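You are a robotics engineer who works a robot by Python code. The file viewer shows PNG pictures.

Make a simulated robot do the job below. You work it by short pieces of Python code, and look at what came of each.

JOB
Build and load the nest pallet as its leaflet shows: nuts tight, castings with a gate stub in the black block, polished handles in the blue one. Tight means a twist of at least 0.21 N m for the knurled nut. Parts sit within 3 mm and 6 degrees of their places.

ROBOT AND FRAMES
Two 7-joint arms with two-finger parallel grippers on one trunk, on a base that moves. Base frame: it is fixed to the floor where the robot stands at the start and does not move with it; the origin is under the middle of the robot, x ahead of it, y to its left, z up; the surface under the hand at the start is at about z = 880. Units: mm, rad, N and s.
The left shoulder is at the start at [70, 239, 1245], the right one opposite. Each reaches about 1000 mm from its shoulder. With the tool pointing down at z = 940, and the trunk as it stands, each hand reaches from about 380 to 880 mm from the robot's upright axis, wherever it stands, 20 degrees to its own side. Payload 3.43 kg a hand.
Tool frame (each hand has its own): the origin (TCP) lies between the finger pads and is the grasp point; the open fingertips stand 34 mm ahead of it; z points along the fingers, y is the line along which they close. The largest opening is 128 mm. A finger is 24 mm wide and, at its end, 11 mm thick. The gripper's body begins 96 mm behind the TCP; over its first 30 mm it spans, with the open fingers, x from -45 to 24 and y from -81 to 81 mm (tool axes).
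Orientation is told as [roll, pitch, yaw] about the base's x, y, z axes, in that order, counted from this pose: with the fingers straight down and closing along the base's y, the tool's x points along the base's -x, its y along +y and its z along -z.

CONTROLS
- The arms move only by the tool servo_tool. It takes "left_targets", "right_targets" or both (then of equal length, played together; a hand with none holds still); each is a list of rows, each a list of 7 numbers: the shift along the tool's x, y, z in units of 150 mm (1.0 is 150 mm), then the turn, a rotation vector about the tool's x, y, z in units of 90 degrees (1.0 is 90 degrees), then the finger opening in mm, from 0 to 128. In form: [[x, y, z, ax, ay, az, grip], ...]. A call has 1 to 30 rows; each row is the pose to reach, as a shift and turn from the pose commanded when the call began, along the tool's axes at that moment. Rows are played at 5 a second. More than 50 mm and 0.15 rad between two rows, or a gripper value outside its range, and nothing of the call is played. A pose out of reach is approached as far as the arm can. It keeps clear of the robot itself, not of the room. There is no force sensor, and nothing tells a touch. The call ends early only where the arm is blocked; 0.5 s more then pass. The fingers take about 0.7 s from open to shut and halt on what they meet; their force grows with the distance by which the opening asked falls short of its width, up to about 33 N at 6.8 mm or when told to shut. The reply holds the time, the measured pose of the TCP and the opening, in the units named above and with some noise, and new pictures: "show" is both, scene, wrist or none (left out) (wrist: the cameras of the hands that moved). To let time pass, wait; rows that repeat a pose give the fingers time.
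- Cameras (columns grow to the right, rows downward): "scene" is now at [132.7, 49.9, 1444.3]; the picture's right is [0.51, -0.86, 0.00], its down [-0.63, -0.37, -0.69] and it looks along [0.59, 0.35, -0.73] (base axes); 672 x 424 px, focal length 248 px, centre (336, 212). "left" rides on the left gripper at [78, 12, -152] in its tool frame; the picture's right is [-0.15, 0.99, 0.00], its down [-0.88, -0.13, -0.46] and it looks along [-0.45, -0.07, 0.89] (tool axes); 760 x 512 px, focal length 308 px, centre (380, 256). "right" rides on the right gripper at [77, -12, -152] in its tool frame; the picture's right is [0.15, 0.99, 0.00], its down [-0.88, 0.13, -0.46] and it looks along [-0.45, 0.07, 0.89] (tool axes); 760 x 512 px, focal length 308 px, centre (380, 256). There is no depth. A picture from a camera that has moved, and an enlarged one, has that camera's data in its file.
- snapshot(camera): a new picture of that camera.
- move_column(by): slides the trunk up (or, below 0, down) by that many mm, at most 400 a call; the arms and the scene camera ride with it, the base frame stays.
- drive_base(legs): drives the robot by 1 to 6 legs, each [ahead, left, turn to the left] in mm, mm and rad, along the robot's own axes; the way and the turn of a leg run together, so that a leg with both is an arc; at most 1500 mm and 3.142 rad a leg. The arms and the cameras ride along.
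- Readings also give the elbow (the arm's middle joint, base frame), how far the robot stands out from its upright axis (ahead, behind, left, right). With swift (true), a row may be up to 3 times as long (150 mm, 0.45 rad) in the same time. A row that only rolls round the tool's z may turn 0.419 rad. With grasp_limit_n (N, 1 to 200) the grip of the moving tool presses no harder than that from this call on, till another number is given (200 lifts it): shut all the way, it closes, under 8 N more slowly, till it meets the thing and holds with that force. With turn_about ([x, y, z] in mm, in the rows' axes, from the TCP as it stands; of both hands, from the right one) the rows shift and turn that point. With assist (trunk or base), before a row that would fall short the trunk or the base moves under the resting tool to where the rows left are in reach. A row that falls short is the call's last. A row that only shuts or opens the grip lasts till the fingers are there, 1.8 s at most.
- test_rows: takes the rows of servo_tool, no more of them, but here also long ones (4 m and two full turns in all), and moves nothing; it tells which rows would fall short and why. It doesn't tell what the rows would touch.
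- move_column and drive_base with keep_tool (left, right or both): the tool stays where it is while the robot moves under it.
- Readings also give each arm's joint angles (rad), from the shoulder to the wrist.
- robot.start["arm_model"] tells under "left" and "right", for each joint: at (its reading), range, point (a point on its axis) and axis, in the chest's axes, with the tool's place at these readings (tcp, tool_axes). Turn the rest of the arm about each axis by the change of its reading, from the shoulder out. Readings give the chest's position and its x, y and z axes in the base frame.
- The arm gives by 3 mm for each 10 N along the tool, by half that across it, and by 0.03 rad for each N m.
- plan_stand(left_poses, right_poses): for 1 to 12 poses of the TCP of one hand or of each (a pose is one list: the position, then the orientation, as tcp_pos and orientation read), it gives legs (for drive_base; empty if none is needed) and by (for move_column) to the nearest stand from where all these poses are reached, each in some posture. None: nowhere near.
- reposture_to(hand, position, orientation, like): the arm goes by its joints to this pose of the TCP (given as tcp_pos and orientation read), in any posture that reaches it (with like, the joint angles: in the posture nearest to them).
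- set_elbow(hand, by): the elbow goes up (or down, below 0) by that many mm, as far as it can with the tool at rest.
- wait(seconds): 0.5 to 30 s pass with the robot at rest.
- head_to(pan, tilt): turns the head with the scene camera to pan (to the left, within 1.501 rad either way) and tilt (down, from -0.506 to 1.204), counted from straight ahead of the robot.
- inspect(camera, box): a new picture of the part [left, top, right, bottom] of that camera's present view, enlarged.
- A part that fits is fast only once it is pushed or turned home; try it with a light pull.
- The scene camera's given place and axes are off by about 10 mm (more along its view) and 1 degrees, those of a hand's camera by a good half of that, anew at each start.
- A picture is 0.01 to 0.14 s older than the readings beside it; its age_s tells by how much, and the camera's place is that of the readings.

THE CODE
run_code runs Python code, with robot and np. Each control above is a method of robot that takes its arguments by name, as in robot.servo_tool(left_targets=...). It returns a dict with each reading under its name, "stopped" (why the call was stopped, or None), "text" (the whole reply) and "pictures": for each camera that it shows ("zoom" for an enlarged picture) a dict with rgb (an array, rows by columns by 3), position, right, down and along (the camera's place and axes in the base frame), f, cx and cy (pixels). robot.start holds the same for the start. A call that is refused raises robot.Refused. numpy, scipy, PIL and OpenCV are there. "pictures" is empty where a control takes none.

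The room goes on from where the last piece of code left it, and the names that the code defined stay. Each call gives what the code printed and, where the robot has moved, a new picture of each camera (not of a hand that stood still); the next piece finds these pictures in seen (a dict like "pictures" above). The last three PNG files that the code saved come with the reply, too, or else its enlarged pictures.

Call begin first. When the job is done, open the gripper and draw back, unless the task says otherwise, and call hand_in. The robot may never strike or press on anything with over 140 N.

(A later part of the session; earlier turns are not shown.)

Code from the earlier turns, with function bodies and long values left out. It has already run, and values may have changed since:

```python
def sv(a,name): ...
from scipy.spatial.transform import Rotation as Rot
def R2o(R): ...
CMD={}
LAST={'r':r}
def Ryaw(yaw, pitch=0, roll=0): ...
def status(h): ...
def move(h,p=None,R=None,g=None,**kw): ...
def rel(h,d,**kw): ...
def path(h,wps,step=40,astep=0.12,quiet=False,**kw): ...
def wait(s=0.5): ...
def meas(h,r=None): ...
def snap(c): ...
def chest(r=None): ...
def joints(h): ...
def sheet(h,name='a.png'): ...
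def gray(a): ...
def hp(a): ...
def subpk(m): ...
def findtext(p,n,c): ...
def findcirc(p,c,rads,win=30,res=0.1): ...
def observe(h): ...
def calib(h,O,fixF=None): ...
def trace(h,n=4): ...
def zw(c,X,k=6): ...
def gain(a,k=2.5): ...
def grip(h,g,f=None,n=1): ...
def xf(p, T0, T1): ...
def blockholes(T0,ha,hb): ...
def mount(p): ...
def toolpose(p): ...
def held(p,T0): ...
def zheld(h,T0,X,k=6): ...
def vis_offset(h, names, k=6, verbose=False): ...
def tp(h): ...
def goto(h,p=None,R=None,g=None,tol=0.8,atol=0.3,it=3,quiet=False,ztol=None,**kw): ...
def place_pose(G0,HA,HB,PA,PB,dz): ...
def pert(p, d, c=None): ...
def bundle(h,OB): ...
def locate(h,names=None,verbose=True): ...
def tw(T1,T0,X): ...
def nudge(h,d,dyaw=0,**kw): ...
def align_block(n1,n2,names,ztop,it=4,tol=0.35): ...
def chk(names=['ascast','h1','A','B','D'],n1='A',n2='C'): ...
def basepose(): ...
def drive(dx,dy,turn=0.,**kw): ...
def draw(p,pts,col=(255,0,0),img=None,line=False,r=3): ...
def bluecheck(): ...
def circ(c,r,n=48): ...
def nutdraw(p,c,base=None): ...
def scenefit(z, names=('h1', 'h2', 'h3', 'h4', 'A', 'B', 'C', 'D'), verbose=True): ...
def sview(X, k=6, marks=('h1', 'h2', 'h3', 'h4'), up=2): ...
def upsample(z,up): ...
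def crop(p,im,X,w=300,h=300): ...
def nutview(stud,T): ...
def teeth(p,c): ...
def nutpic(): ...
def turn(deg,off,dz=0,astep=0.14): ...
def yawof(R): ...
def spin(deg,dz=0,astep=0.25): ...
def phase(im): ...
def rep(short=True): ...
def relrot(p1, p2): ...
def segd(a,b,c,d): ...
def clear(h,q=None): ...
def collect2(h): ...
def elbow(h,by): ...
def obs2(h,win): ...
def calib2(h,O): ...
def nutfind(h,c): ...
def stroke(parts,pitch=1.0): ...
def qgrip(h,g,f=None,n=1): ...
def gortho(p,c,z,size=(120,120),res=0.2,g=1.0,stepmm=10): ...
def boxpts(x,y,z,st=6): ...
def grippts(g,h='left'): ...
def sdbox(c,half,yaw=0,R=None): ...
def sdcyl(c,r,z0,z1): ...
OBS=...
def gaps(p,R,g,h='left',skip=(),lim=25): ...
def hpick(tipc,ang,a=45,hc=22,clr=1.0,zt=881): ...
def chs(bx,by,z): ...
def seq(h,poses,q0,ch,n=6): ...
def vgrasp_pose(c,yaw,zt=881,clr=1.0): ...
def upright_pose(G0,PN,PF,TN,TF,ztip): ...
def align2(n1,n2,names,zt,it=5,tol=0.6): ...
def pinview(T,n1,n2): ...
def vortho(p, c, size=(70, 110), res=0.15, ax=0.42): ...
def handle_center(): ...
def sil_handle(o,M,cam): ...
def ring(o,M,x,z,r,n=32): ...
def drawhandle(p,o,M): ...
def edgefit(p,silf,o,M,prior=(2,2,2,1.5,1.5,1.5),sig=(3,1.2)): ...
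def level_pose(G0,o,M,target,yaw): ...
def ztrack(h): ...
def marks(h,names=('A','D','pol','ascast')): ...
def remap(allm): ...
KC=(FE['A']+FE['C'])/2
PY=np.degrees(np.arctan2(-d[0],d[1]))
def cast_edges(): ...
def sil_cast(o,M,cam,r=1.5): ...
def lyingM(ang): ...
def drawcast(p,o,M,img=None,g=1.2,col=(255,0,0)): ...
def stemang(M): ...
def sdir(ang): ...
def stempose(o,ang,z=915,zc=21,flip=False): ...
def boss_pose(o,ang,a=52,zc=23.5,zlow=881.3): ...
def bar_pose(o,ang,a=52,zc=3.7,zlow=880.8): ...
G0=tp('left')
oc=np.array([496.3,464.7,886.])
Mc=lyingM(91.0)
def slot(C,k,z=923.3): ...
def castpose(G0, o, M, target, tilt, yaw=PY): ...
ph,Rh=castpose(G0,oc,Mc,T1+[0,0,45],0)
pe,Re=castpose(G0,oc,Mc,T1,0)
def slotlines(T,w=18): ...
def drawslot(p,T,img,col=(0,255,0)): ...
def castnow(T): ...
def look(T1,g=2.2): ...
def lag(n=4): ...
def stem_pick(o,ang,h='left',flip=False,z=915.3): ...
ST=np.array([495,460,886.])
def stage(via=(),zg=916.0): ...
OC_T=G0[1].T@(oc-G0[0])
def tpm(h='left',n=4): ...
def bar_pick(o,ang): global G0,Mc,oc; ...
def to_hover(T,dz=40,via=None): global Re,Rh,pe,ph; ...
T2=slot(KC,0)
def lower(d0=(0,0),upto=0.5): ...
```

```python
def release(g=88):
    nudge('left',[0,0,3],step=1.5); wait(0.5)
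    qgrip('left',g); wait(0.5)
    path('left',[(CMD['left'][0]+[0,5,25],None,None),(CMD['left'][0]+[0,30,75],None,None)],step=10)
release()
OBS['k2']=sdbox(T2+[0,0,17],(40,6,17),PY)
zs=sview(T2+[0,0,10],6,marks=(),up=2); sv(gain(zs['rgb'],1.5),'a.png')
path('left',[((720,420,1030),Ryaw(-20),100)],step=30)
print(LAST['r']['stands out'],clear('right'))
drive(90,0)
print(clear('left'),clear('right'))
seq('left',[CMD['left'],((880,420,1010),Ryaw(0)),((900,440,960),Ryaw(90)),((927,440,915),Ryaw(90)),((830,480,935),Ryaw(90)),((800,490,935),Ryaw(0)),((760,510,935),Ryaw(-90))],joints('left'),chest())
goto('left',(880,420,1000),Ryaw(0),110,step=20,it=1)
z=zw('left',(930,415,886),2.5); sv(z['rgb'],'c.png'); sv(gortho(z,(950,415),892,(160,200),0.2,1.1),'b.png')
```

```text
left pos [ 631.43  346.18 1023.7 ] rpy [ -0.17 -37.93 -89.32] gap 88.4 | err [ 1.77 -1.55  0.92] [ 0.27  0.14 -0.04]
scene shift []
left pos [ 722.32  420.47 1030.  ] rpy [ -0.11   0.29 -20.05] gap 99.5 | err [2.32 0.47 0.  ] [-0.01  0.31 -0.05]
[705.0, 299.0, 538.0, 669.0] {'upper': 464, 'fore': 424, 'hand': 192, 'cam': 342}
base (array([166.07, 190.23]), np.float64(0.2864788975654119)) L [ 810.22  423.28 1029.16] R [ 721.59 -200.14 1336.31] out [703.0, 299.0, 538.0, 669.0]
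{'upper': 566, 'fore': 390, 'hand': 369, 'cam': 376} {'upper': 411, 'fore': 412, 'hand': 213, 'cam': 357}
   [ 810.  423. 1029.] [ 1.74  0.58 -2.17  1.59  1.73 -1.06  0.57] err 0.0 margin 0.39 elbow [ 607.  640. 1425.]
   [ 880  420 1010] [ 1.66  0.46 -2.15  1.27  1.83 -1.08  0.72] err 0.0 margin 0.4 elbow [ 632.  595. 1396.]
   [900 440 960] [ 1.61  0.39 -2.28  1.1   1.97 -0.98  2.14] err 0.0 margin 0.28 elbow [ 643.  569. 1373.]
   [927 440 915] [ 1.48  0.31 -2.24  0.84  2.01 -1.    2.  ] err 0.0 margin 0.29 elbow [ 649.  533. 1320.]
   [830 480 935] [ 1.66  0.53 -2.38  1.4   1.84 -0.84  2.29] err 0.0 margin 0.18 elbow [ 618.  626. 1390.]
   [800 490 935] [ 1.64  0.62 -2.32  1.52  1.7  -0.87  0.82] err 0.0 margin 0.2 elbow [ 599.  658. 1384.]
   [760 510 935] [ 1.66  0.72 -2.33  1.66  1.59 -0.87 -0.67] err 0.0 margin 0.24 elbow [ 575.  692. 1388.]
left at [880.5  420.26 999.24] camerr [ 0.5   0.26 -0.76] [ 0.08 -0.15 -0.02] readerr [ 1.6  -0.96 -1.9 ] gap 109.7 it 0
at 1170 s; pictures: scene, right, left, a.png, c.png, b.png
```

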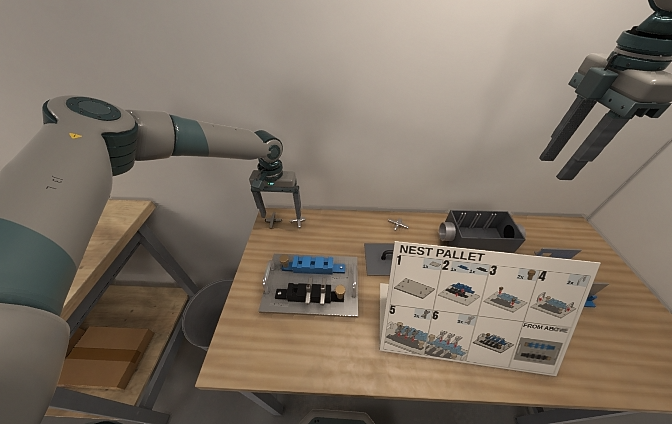

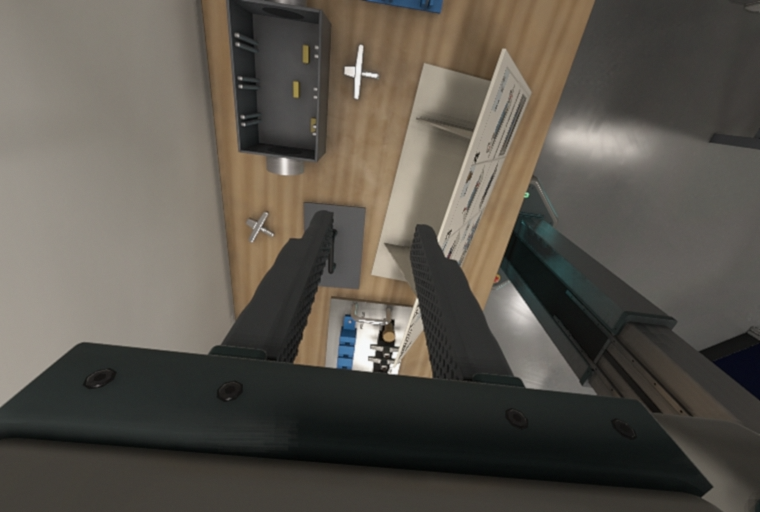

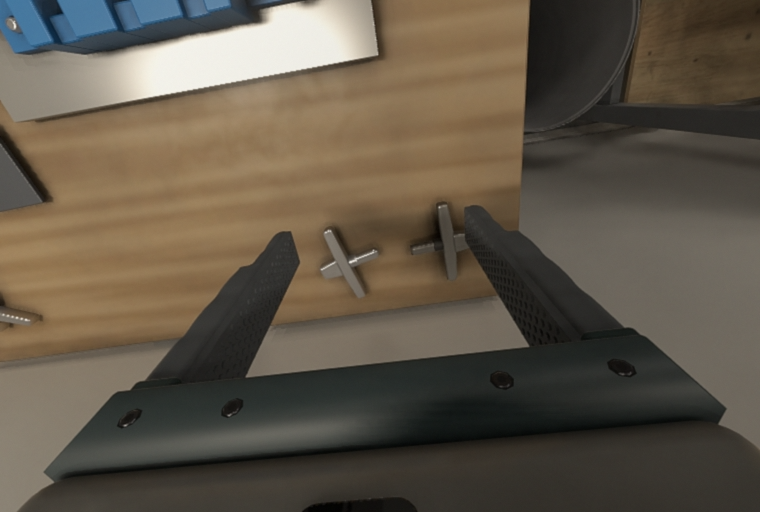

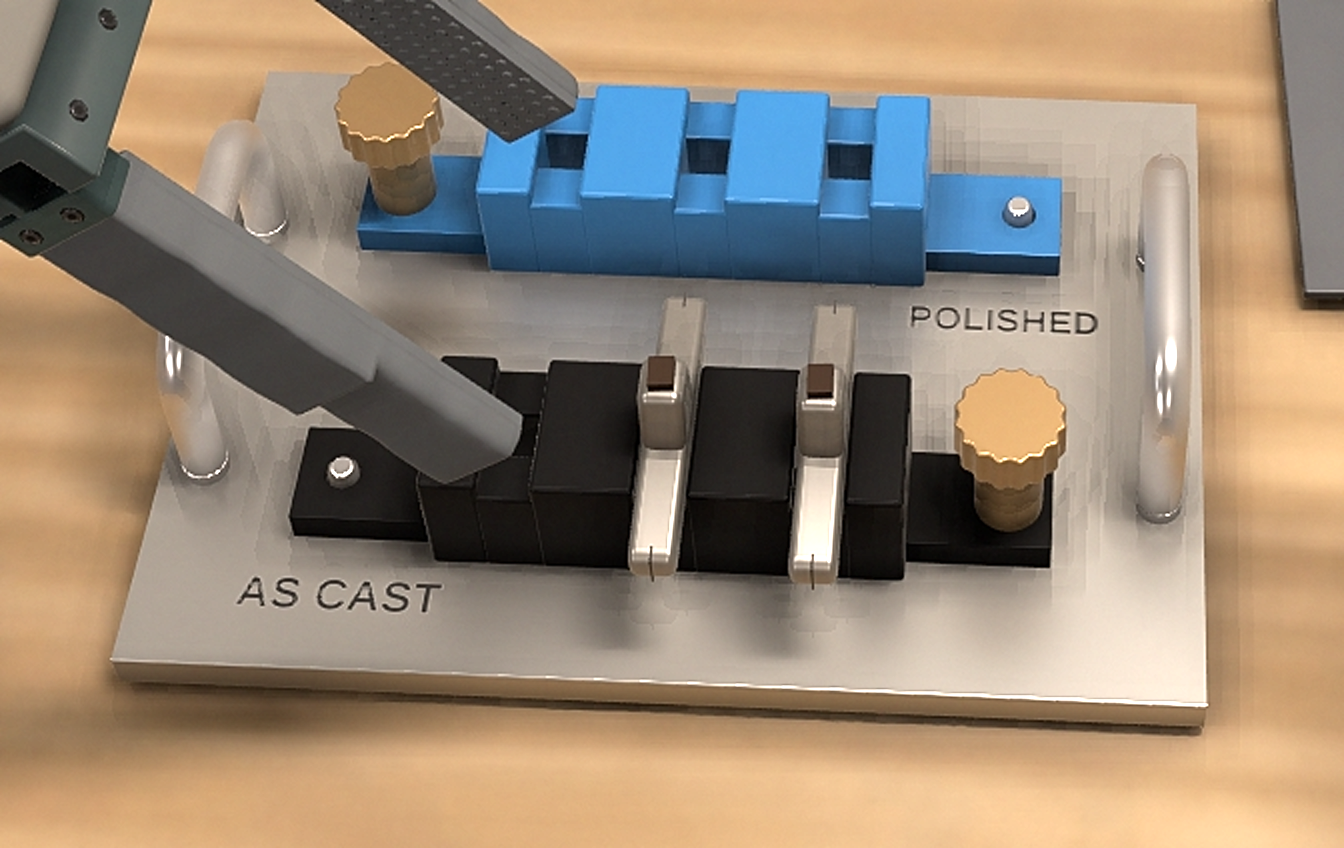

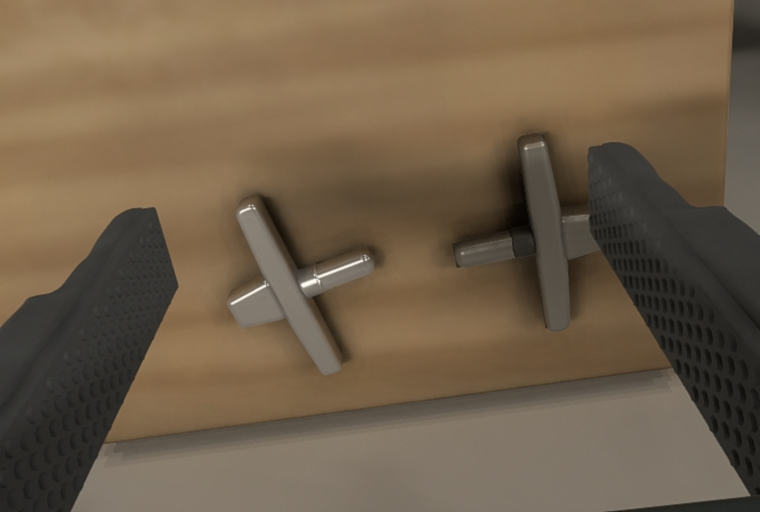

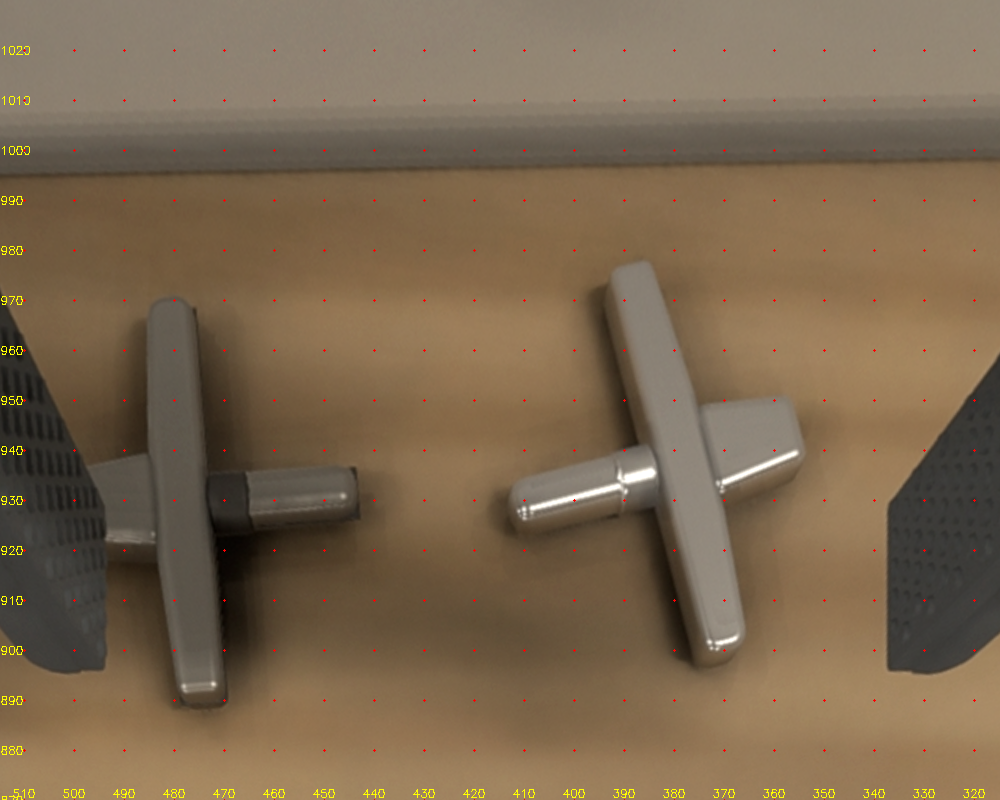

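```python
def armpose(o,ang,side,z=915.3,r=25,flip=False):
    # side=+1: the arm at ang+90, -1: at ang-90; camera on the outer side of that arm
    b=sdir(ang+90*side); p=np.array([o[0],o[1],0.])+b*r-sdir(ang)*4.9; p[2]=z
    return p,Ryaw(ang+90*side-180*(not flip)-side*2.5)
o1=np.array([931,473.5,886.]); a1=-85
OBS['c1']=sdbox((931,476,886),(40,33,6),5); OBS['c2']=sdbox((937,383,886),(40,30,6),12.5)
p1,R1=armpose(o1,a1,-1); print(p1,np.degrees(R2o(R1)),gaps(p1,R1,30,skip=('c1',),lim=50))
path('left',[(p1+[0,0,60],R1,60)],step=20)
goto('left',p1+[0,0,25],R1,60,step=12,it=2); print(joints('left'))
z=zw('left',o1+[-5,0,0],3.5)
sv(gortho(z,o1[:2],892,(100,100),0.125,1.3),'b.png')
```

```text
[905.67 476.2  915.3 ] [0.  0.  7.5] [(1.3, 'tip', 'table'), (21.3, 'finger', 'table'), (33.1, 'finger', 'c2'), (33.7, 'wrist', 'wall'), (40.8, 'tip', 'c2')]
left pos [905.48 474.95 977.7 ] rpy [ 0.06 -0.06  7.62] gap 67.9 | err [-0.19 -1.25  2.4 ] [ 0.06 -0.05  0.12]
left at [905.16 476.83 938.87] camerr [-0.51  0.63 -1.43] [0.11 0.21 0.24] readerr [-1.64  0.39  0.  ] gap 60.3 it 2
[ 1.5   0.46 -2.11  1.04  1.83 -1.05  0.66]
at 1177 s; pictures: scene, left, b.png
```

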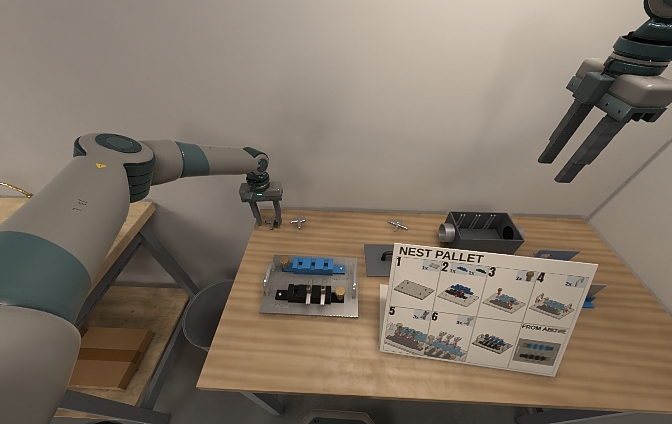

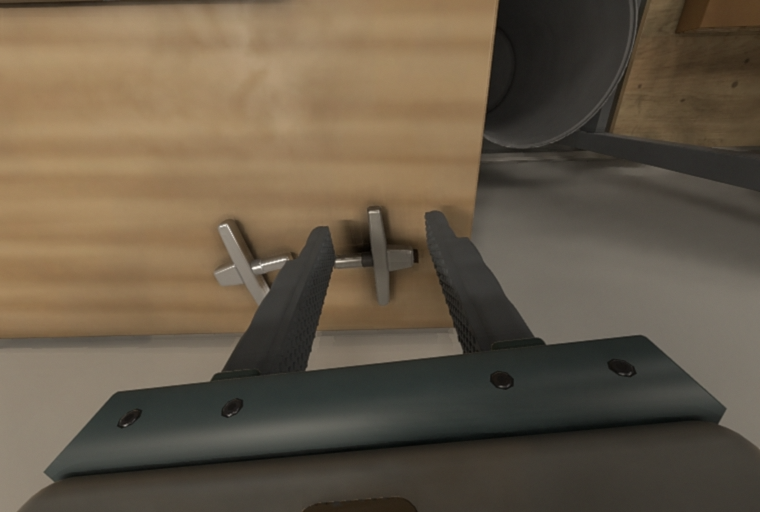

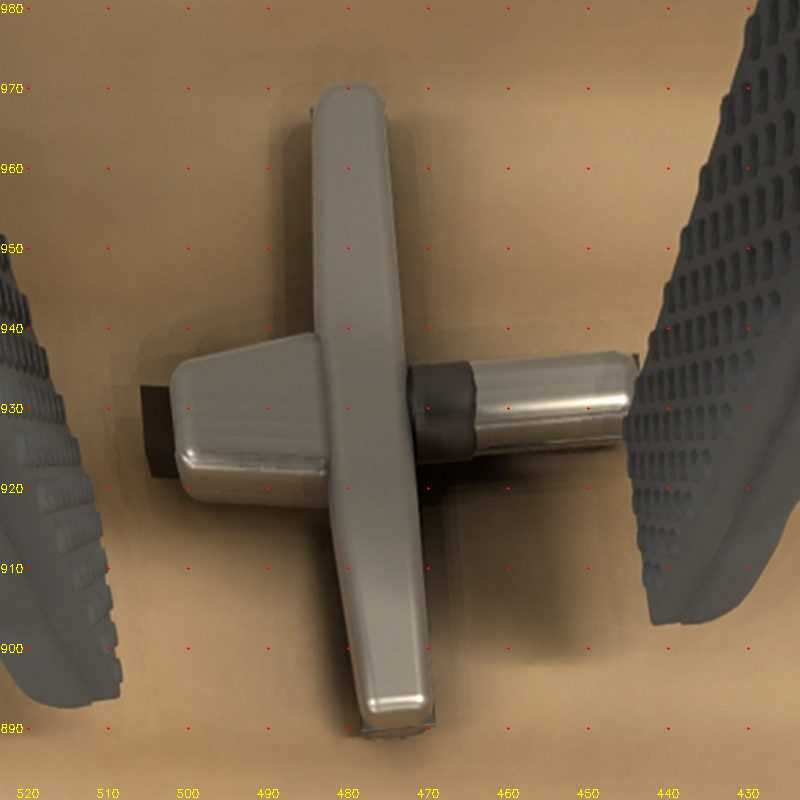

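```python
def arm_pick(p,R,o,h='left'):
    global GA
    move(h,p+[0,0,8],R,26,step=10,quiet=True); goto(h,p,R,26,step=5,it=2)
    za=zw(h,o,3.5)
    grip(h,0,f=7); g=LAST['r'][h+'_finger_gap']; assert 7.5<g<12.5, g
    grip(h,0,f=22); g=LAST['r'][h+'_finger_gap']; assert 7.5<g<12.5, g
    zg=meas(h)[0][2]; GA=tpm(h,2); zb=zw(h,o,3.5)
    rel(h,[0,0,20],step=5); wait(1.5); zc=zheld(h,GA,o,3.5)
    sv(np.hstack([gortho(q,o[:2],892,(100,80),0.16,1.3) for q in (za,zb,zc)]),'a.png'); return zg
o1=np.array([931.5,472.3,886.])
zg=arm_pick(np.array([906.5,475.3,915.3]),Ryaw(6.5),o1)
```

```text
left at [905.99 475.93 915.56] camerr [-0.51  0.63  0.26] [-0.24 -0.   -0.12] readerr [1.1  1.26 0.9 ] gap 26.2 it 2
left pos [907.35 475.17 914.7 ] rpy [-0.    0.23  6.47] gap 10.5 | err [ 0.85 -0.13 -0.6 ] [-0.03  0.23 -0.03]
left pos [906.97 475.61 914.8 ] rpy [-0.17  0.11  6.36] gap 9.8 | err [ 0.47  0.31 -0.5 ] [-0.18  0.09 -0.14]
left pos [906.46 475.99 935.1 ] rpy [-0.17  0.11  6.36] gap 9.8 | err [-0.04  0.69 -0.2 ] [-0.18  0.09 -0.14]
at 1188 s; pictures: scene, left, a.png
```

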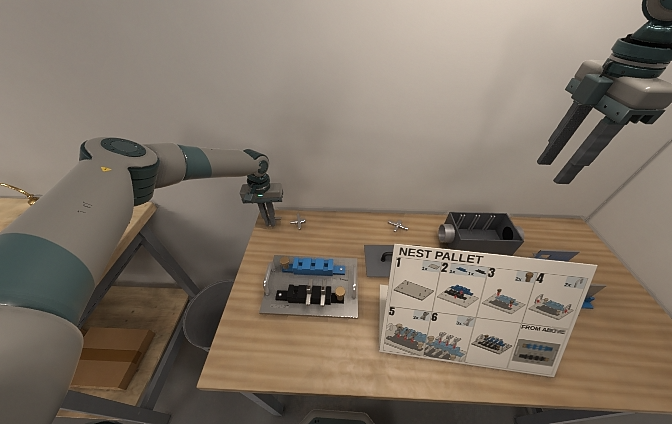

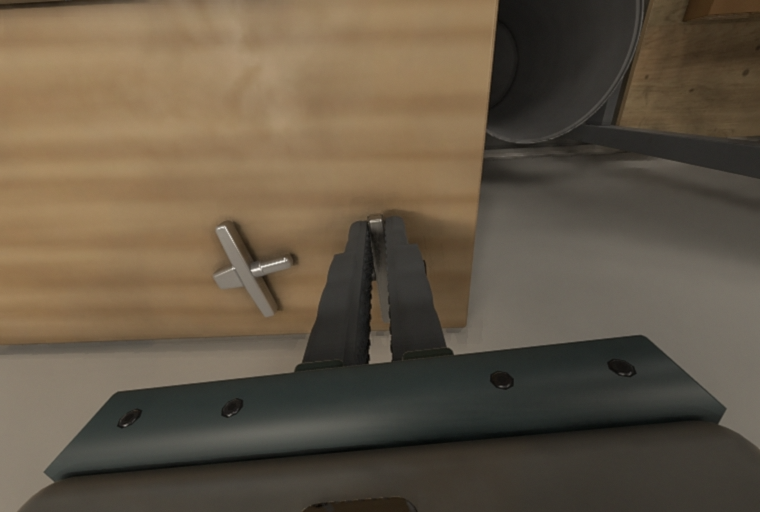

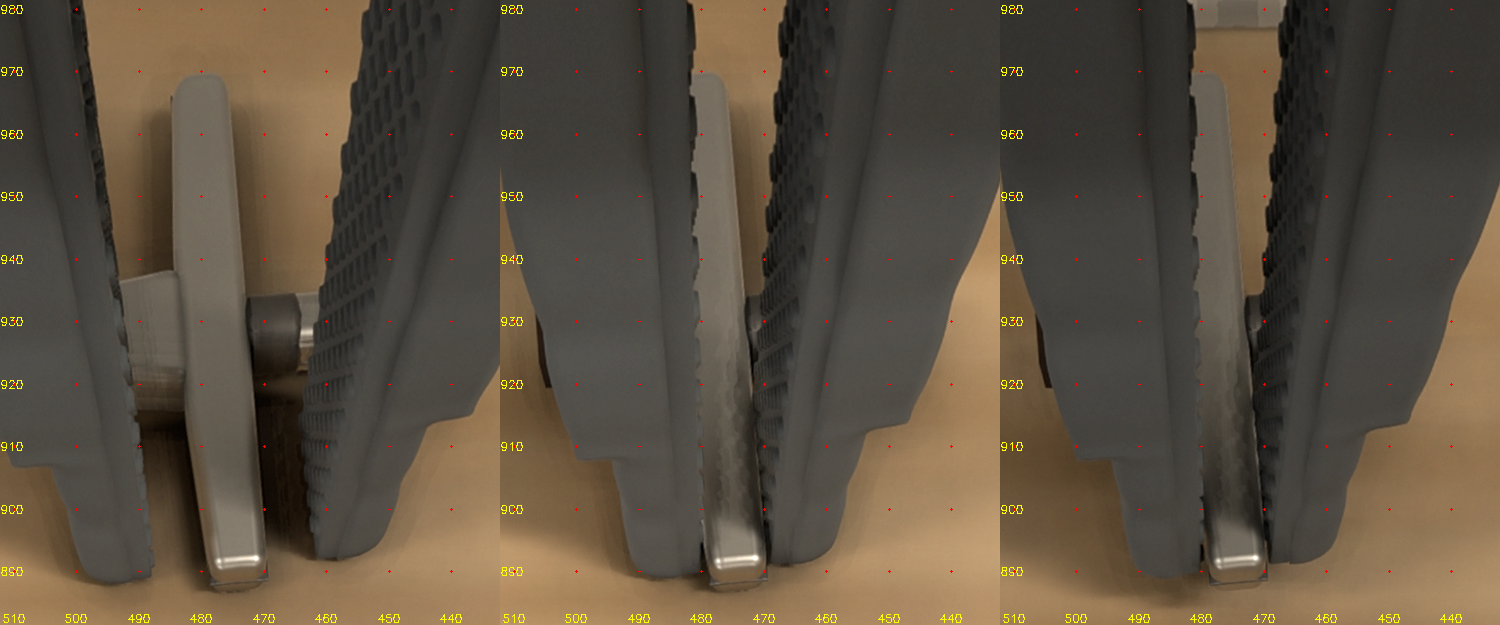

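```python
def carry(GA,o,dang,target,dz):
    Mz=Rot.from_euler('z',dang,degrees=True).as_matrix(); t=np.array([target[0],target[1],o[2]+dz])
    return t+Mz@(GA[0]-o),Mz@GA[1]
def lay(h,ps,Rs,g0=30):
    g=LAST['r'][h+'_finger_gap']; assert 7.5<g<12.5, g
    goto(h,ps+[0,0,4],Rs,it=1,step=4)
    move(h,ps+[0,0,0.3],Rs,step=2,quiet=True); wait(0.5)
    qgrip(h,g0); wait(0.5)
    move(h,ps+[0,0,50],Rs,step=15,quiet=True)
def stage_hover():
    pb,Rb=bar_pose(ST,90)
    path('left',[((ST[0],ST[1]+15,968),Ryaw(-90),96)],step=20,astep=0.14,quiet=True)
    elbow('left',120)
    path('left',[(pb+[0,-5,45],Rb,96)],step=20,astep=0.12); print(joints('left'),clear('left'))
    goto('left',pb+[0,0,16],Rb,step=10,it=2)
    z=zw('left',ST+[0,-5,0],3.5); sv(gortho(z,ST[:2],892,(100,100),0.125,1.1),'b.png'); return z
o1=np.array([930.3,472.2,886.]); OBS.pop('c1',None)
W=[carry(GA,o1,0,(870,470),20)]+[carry(GA,o1,-d,(845+25*np.cos(np.radians(d)),470-25*np.sin(np.radians(d))),20) for d in (30,60,90,120,150,184.5)]+[carry(GA,o1,-184.5,(790,488),20),carry(GA,o1,-184.5,(740,488),20)]
for p,R in W: print(p,gaps(p,R,10,skip=('table',)))
seq('left',[CMD['left']]+W,joints('left'),chest())
path('left',[(p,R,None) for p,R in W],step=12,astep=0.1); print(joints('left'))
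drive(-88,0)
status('left')
```

```text
[845.71 473.64 935.46] []
[847.43 472.8  935.46] []
[848.51 471.21 935.46] []
[848.64 469.29 935.46] []
[847.8  467.57 935.46] []
[846.21 466.49 935.46] []
[844.01 466.42 935.46] []
[813.93 482.46 935.46] []
[763.93 482.46 935.46] []
   [906. 475. 935.] [ 1.47  0.45 -2.1   1.    1.83 -1.04  0.61] err 0.0 margin 0.46 elbow [ 632.  588. 1333.]
   [846. 474. 935.] [ 1.54  0.56 -2.17  1.32  1.72 -0.97  0.82] err 0.0 margin 0.4 elbow [ 613.  633. 1358.]
   [847. 473. 935.] [ 1.53  0.56 -2.14  1.31  1.71 -0.99  0.29] err 0.0 margin 0.4 elbow [ 613.  633. 1354.]
   [849. 471. 935.] [ 1.51  0.56 -2.12  1.3   1.7  -1.   -0.23] err 0.0 margin 0.43 elbow [ 612.  633. 1350.]
   [849. 469. 935.] [ 1.51  0.56 -2.1   1.3   1.68 -1.01 -0.74] err 0.0 margin 0.45 elbow [ 612.  633. 1347.]
   [848. 468. 935.] [ 1.5   0.57 -2.08  1.31  1.66 -1.02 -1.26] err 0.0 margin 0.47 elbow [ 611.  634. 1345.]
   [846. 466. 935.] [ 1.49  0.57 -2.07  1.32  1.65 -1.03 -1.77] err 0.0 margin 0.48 elbow [ 610.  635. 1344.]
   [844. 466. 935.] [ 1.49  0.58 -2.06  1.33  1.63 -1.03 -2.36] err 0.0 margin 0.49 elbow [ 609.  638. 1343.]
   [814. 482. 935.] [ 1.51  0.65 -2.09  1.46  1.58 -1.01 -2.3 ] err 0.0 margin 0.48 elbow [ 593.  665. 1350.]
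   [764. 482. 935.] [ 1.53  0.72 -2.13  1.65  1.48 -0.99 -2.15] err 0.0 margin 0.44 elbow [ 575.  691. 1358.]
left pos [764.26 483.1  935.  ] rpy [  -0.4    -0.17 -178.08] gap 9.8 | err [ 0.33  0.63 -0.46] [0.13 0.28 0.07]
[ 1.52  0.73 -2.11  1.65  1.47 -1.   -2.15]
base (array([ 79.96, 193.53]), np.float64(0.2864788975654119)) L [676.42 482.58 934.21] R [ 632.35 -200.98 1336.72] out [702.0, 299.0, 589.0, 670.0]
left pos [675.5  482.54 935.  ] rpy [  -0.46   -0.23 -178.3 ] gap 9.8 | err [-0.92 -0.04  0.79] [0.06 0.17 0.06]
at 1203 s; pictures: scene, right, left
```

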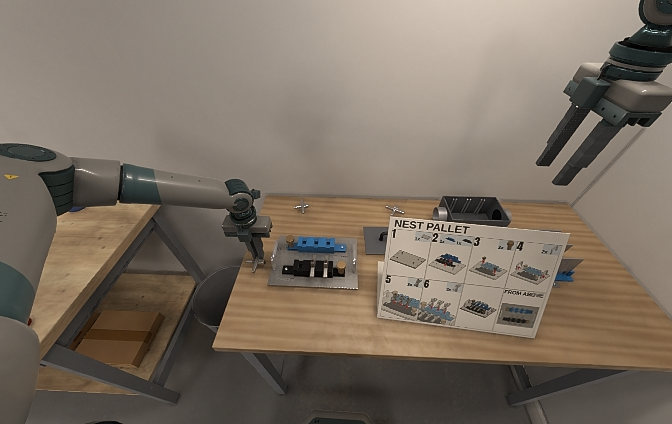

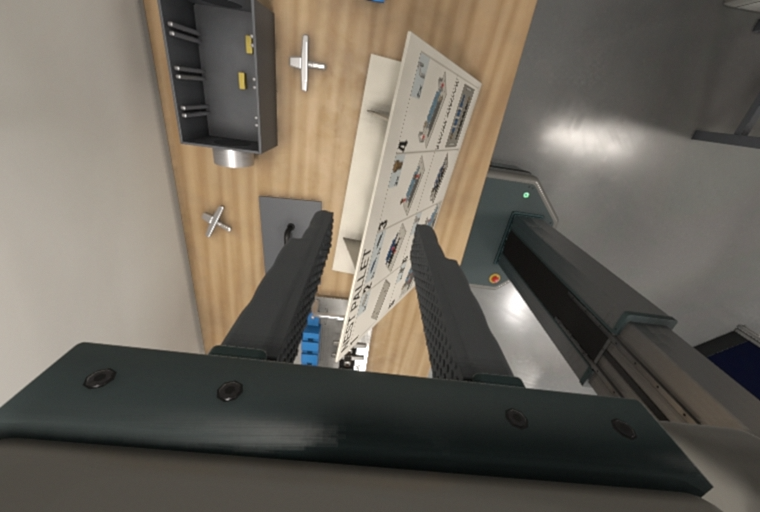

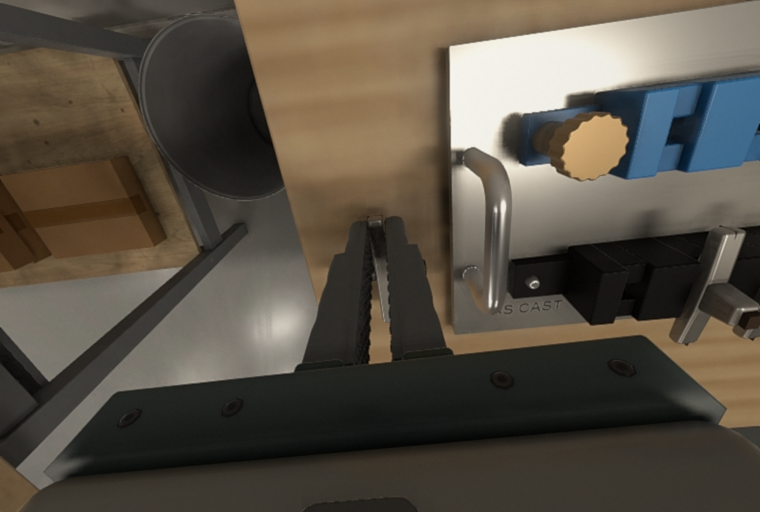

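```python
print(marks('left',('A','ascast')))
pa_,Ra_=carry(GA,o1,-184.5,(520,485),20); ps,Rs=carry(GA,o1,-184.5,ST,0)
path('left',[(pa_,Ra_,None),(ps+[0,0,15],Rs,None)],step=14)
lay('left',ps,Rs)
z=stage_hover()
```

```text
A[-0.5 -0.6] ascast[-0.2 -0.2]
[('A', array([-0.52, -0.63,  0.  ])), ('ascast', array([-0.17, -0.18,  0.  ]))]
left pos [519.15 452.73 931.1 ] rpy [  -0.46   -0.06 -178.3 ] gap 9.7 | err [ 0.22 -1.74  0.64] [ 0.19  0.17 -0.16]
left at [519.9  455.28 919.94] camerr [0.97 0.82 0.48] [ 0.13 -0.03  0.34] readerr [-0.89 -0.31  0.74] gap 9.7 it 1
elbow [ 415.37  763.01 1364.9 ] [ 1.52  0.95 -2.16  2.25  1.12 -1.12 -0.16] {'upper': 660, 'fore': 426, 'hand': 421, 'cam': 510}
left pos [495.4  431.25 956.2 ] rpy [ -0.06  52.14 -89.67] gap 95.6 | err [ 0.4  -0.64  0.01] [0.14 0.04 0.38]
[ 1.41  0.24 -2.27  1.96  1.36 -1.84  0.31] {'upper': 461, 'fore': 230, 'hand': 230, 'cam': 326}
left at [493.83 438.35 925.91] camerr [-1.17  1.46 -1.28] [ 0.    0.14 -0.08] readerr [-1.64  1.16 -0.79] gap 95.6 it 2
at 1224 s; pictures: scene, left, b.png
```

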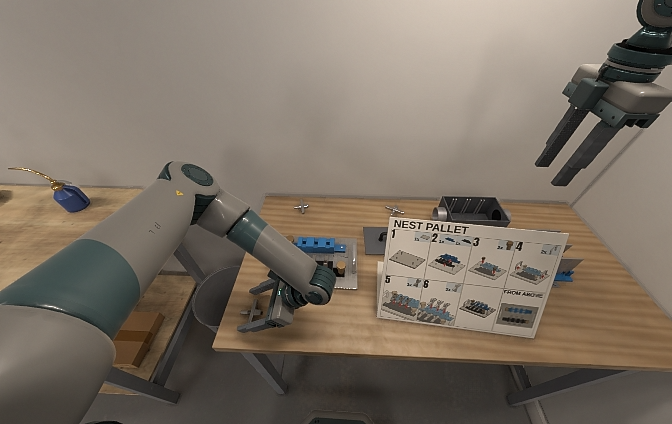

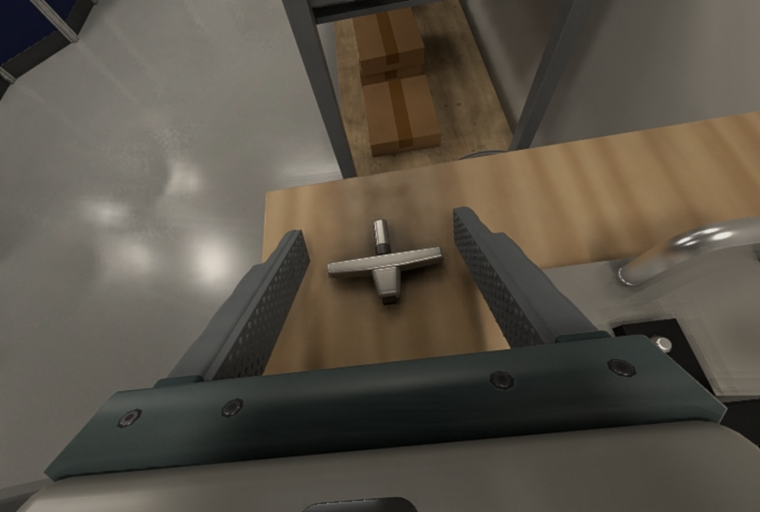

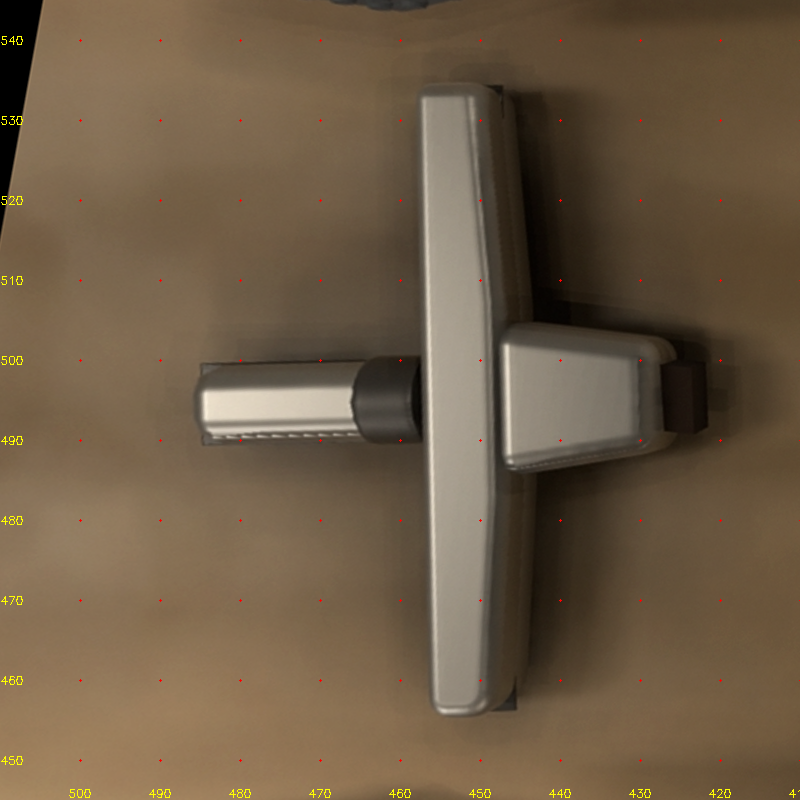

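```python
bar_pick(np.array([495.0,457.5,886]),91.1)
T3=slot(KC,1); to_hover(T3); z,zs=look(T3,1.6)
```

```text
left at [495.87 435.11 909.89] camerr [ 0.42  0.71 -1.3 ] [-0.13  0.29 -0.06] readerr [-0.16  0.59 -0.29] gap 89.6 it 2
left pos [495.35 435.17 910.9 ] rpy [ -0.34  52.08 -89.32] gap 79.5 | err [-0.1   0.78 -0.29] [ 0.08  0.21 -0.15]
left pos [495.35 435.17 910.9 ] rpy [ -0.52  52.2  -89.27] gap 79.5 | err [-0.1   0.78 -0.29] [0.19 0.32 0.04]
in tool [-5.55  0.26 32.3 ] oc [495.5  457.51 886.  ] 91.02506000245805
left pos [495.38 434.64 925.3 ] rpy [ -0.52  52.2  -89.27] gap 79.5 | err [-0.07  0.24 -0.89] [0.19 0.32 0.04]
[]
left at [630.8  358.05 985.45] camerr [-0.88  0.95  0.06] [-0.07  0.14 -0.22] readerr [-0.04  0.39 -0.79] gap 79.5 it 2
[ 1.36  0.88 -1.87  1.8   1.9  -0.66 -0.96]
cast at [-1.03  0.92 40.09] tip [-1.1   0.89 10.59] rot [-0.07  0.14  0.41]
scene shift []
at 1246 s; pictures: scene, left, c.png, a.png, b.png
```

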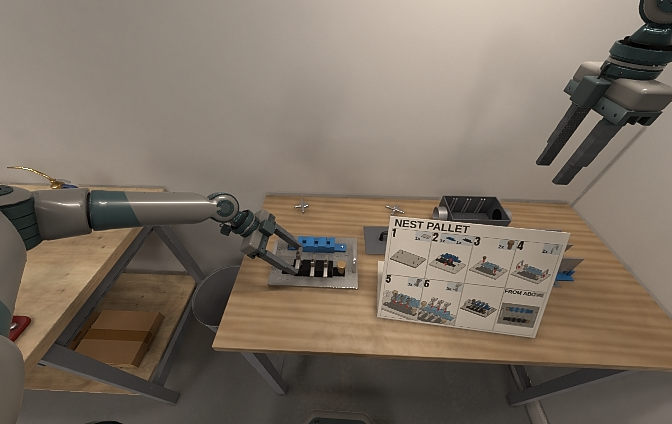

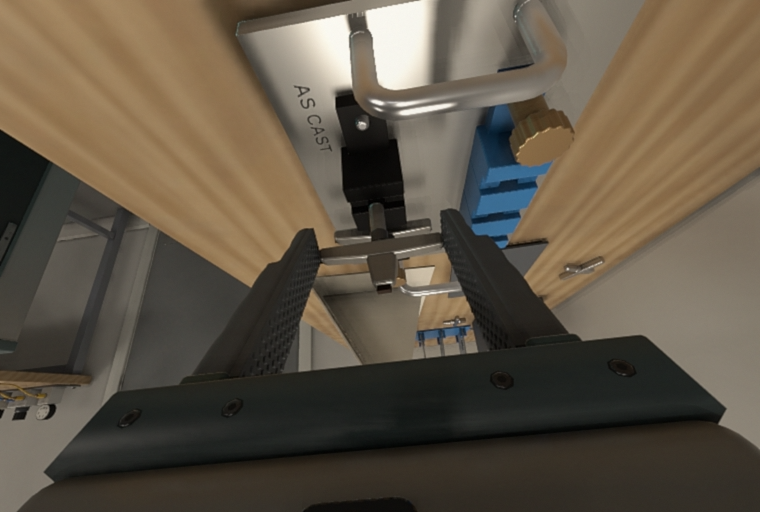

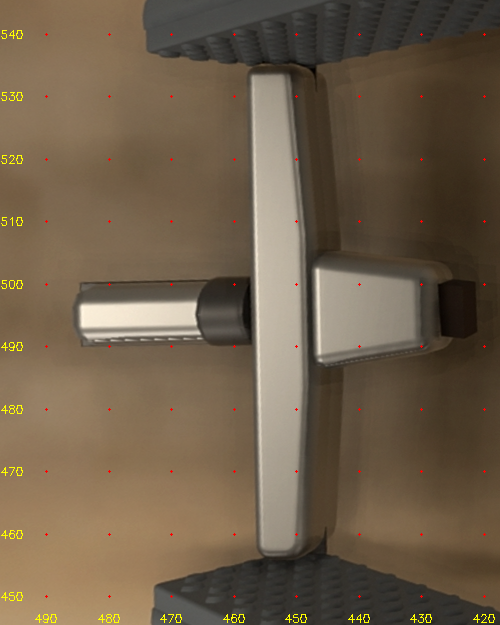

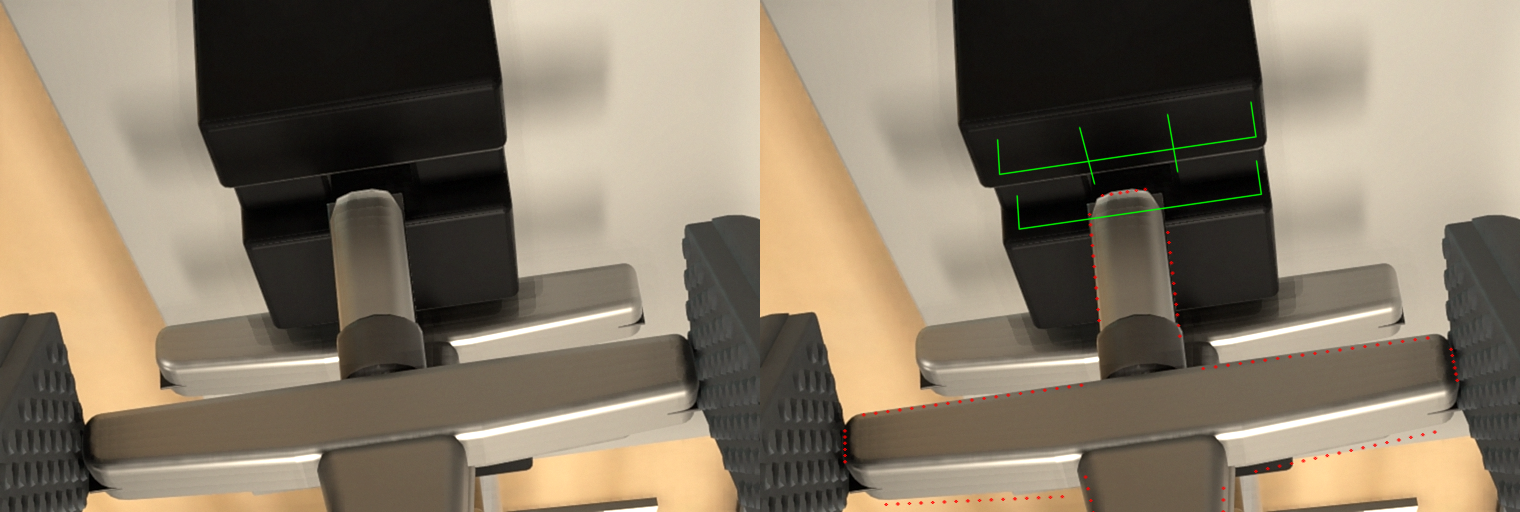

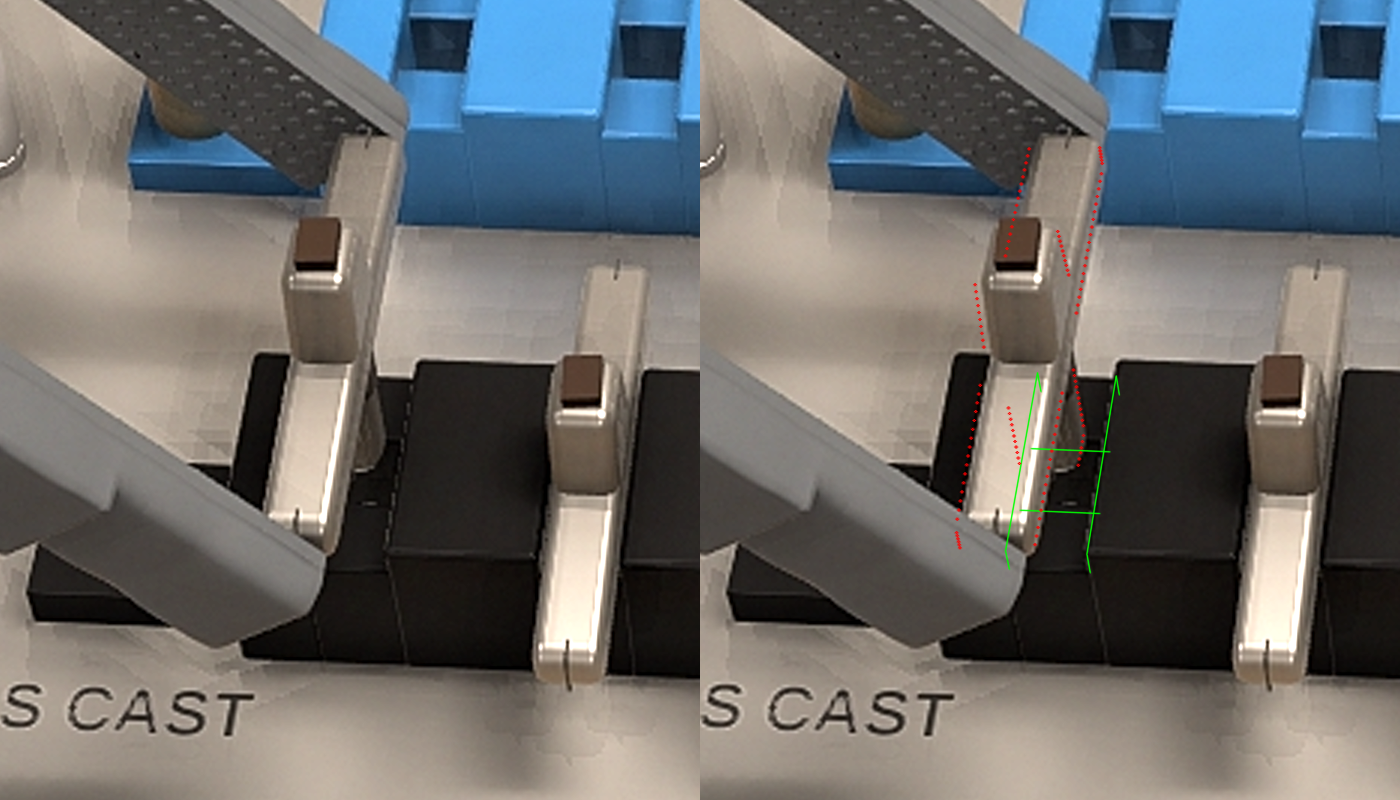

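```python
lower((1.2,-0.4)); z,zs=look(T3,1.6)
```

```text
cmd z 32.0 lag cam [-0.09 -0.82 -1.24] read [0.88 0.19 0.01] gap 79.5
cmd z 24.0 lag cam [ 0.21  0.02 -0.38] read [-0.48 -0.09 -1.29] gap 79.5
cmd z 12.0 lag cam [-0.78 -0.69 -1.54] read [ 0.06 -1.33 -0.59] gap 79.5
cmd z 9.0 lag cam [ 0.38  1.22 -0.55] read [-0.45  1.27 -1.59] gap 79.5
cmd z 6.0 lag cam [1.03 0.18 0.72] read [-1.33 -0.44  0.11] gap 79.5
cmd z 3.0 lag cam [ 0.8  -0.34  0.55] read [0.34 1.11 1.81] gap 79.5
cmd z 0.0 lag cam [-0.6   0.16  4.04] read [0.38 1.2  4.61] gap 79.5
cast at [ 0.51 -0.46  4.28] tip [  0.59  -0.75 -25.22] rot [-0.56 -0.16  0.26]
scene shift []
at 1256 s; pictures: scene, left, a.png, b.png
```

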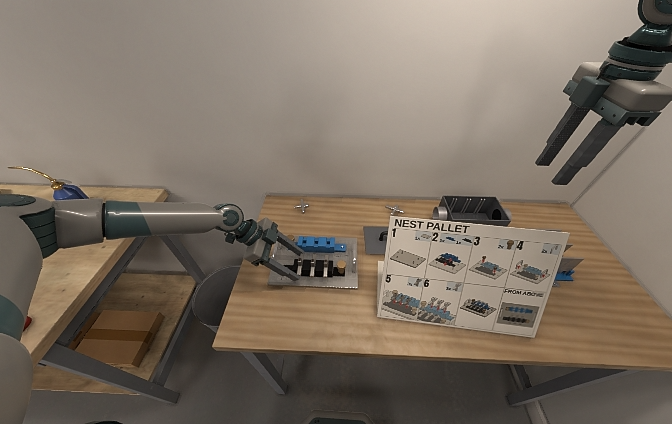

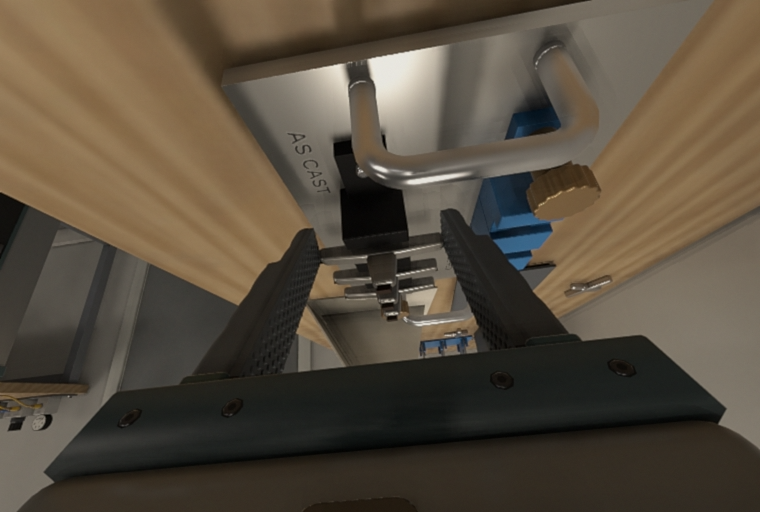

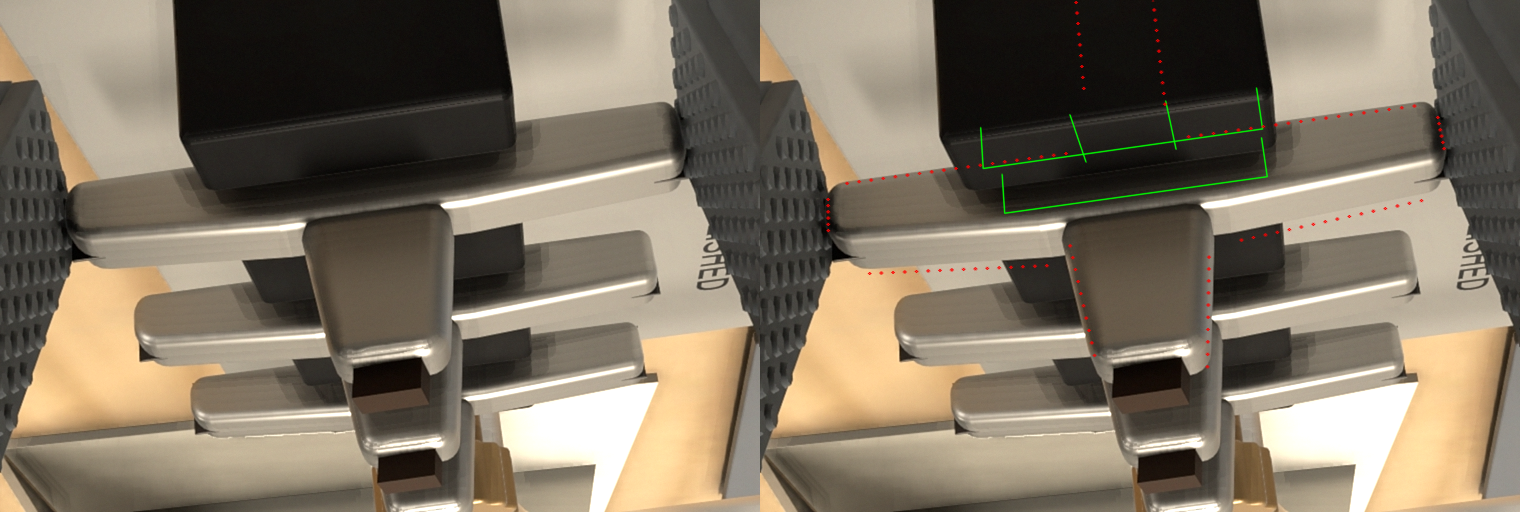

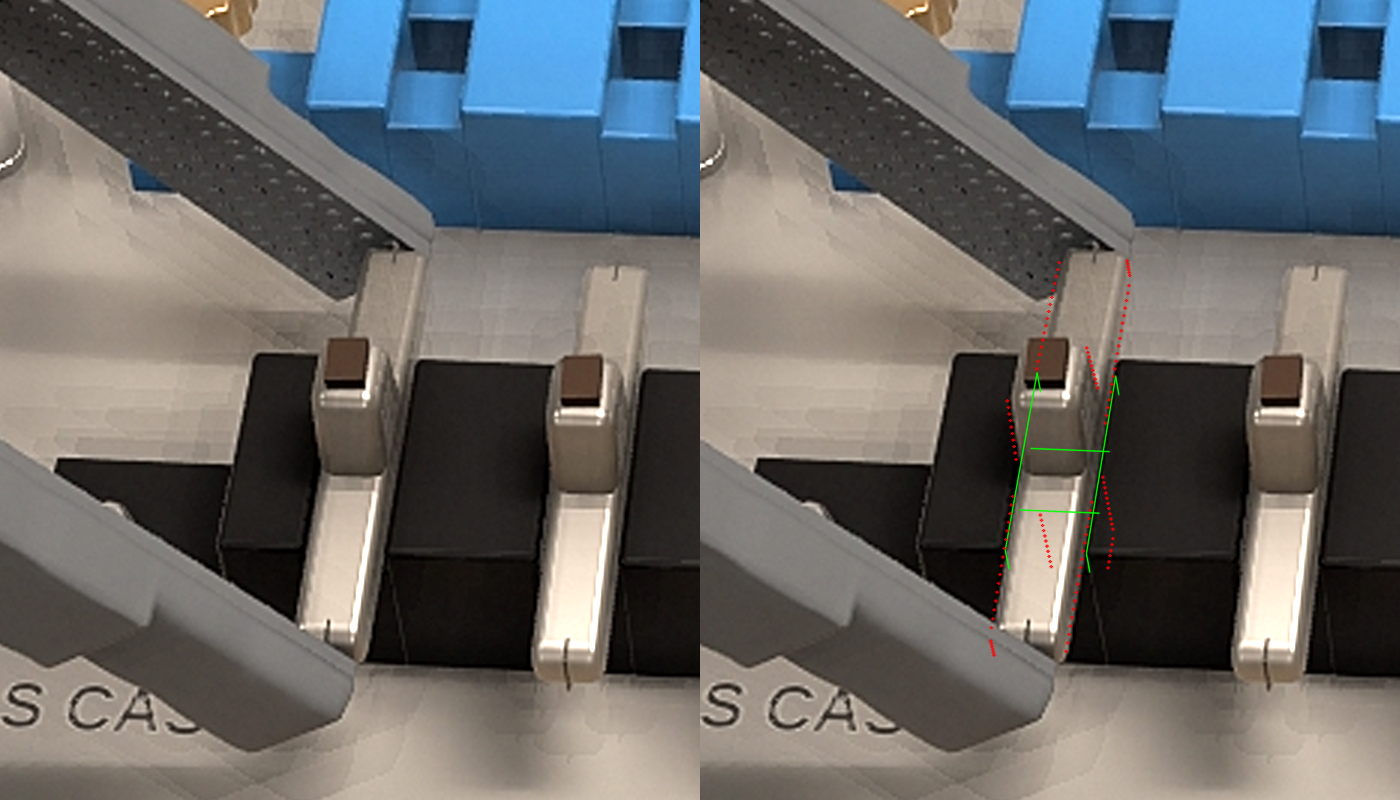

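```python
def recentre(dx,dy=0):
    nudge('left',[0,0,5],step=2.5); nudge('left',[dx,dy,0],step=1); wait(0.5)
    nudge('left',[0,0,-5.5],step=1.5); wait(0.5); lag(3)
recentre(-1.4)
z=zw('left',T3+[0,0,15],5); sv(gain(z['rgb'],1.6),'b.png')
release()
OBS['k3']=sdbox(T3+[0,0,17],(40,6,17),PY)
path('left',[((720,420,1030),Ryaw(-20),100)],step=30)
zs=sview(T2+[40,0,10],6,marks=(),up=2); sv(gain(zs['rgb'],1.5),'a.png')
```

```text
cmd z -0.5 lag cam [0.03 0.68 2.83] read [-0.16  0.16  4.31] gap 79.5
left pos [ 630.35  387.35 1022.9 ] rpy [  0.29 -38.16 -90.01] gap 88.6 | err [-1.13  0.65  0.01] [-0.28 -0.23 -0.1 ]
left pos [ 718.99  419.68 1028.6 ] rpy [  0.06   0.17 -20.11] gap 99.4 | err [-1.01 -0.32 -1.4 ] [ 0.11  0.14 -0.11]
scene shift []
at 1268 s; pictures: scene, left, b.png, a.png
```

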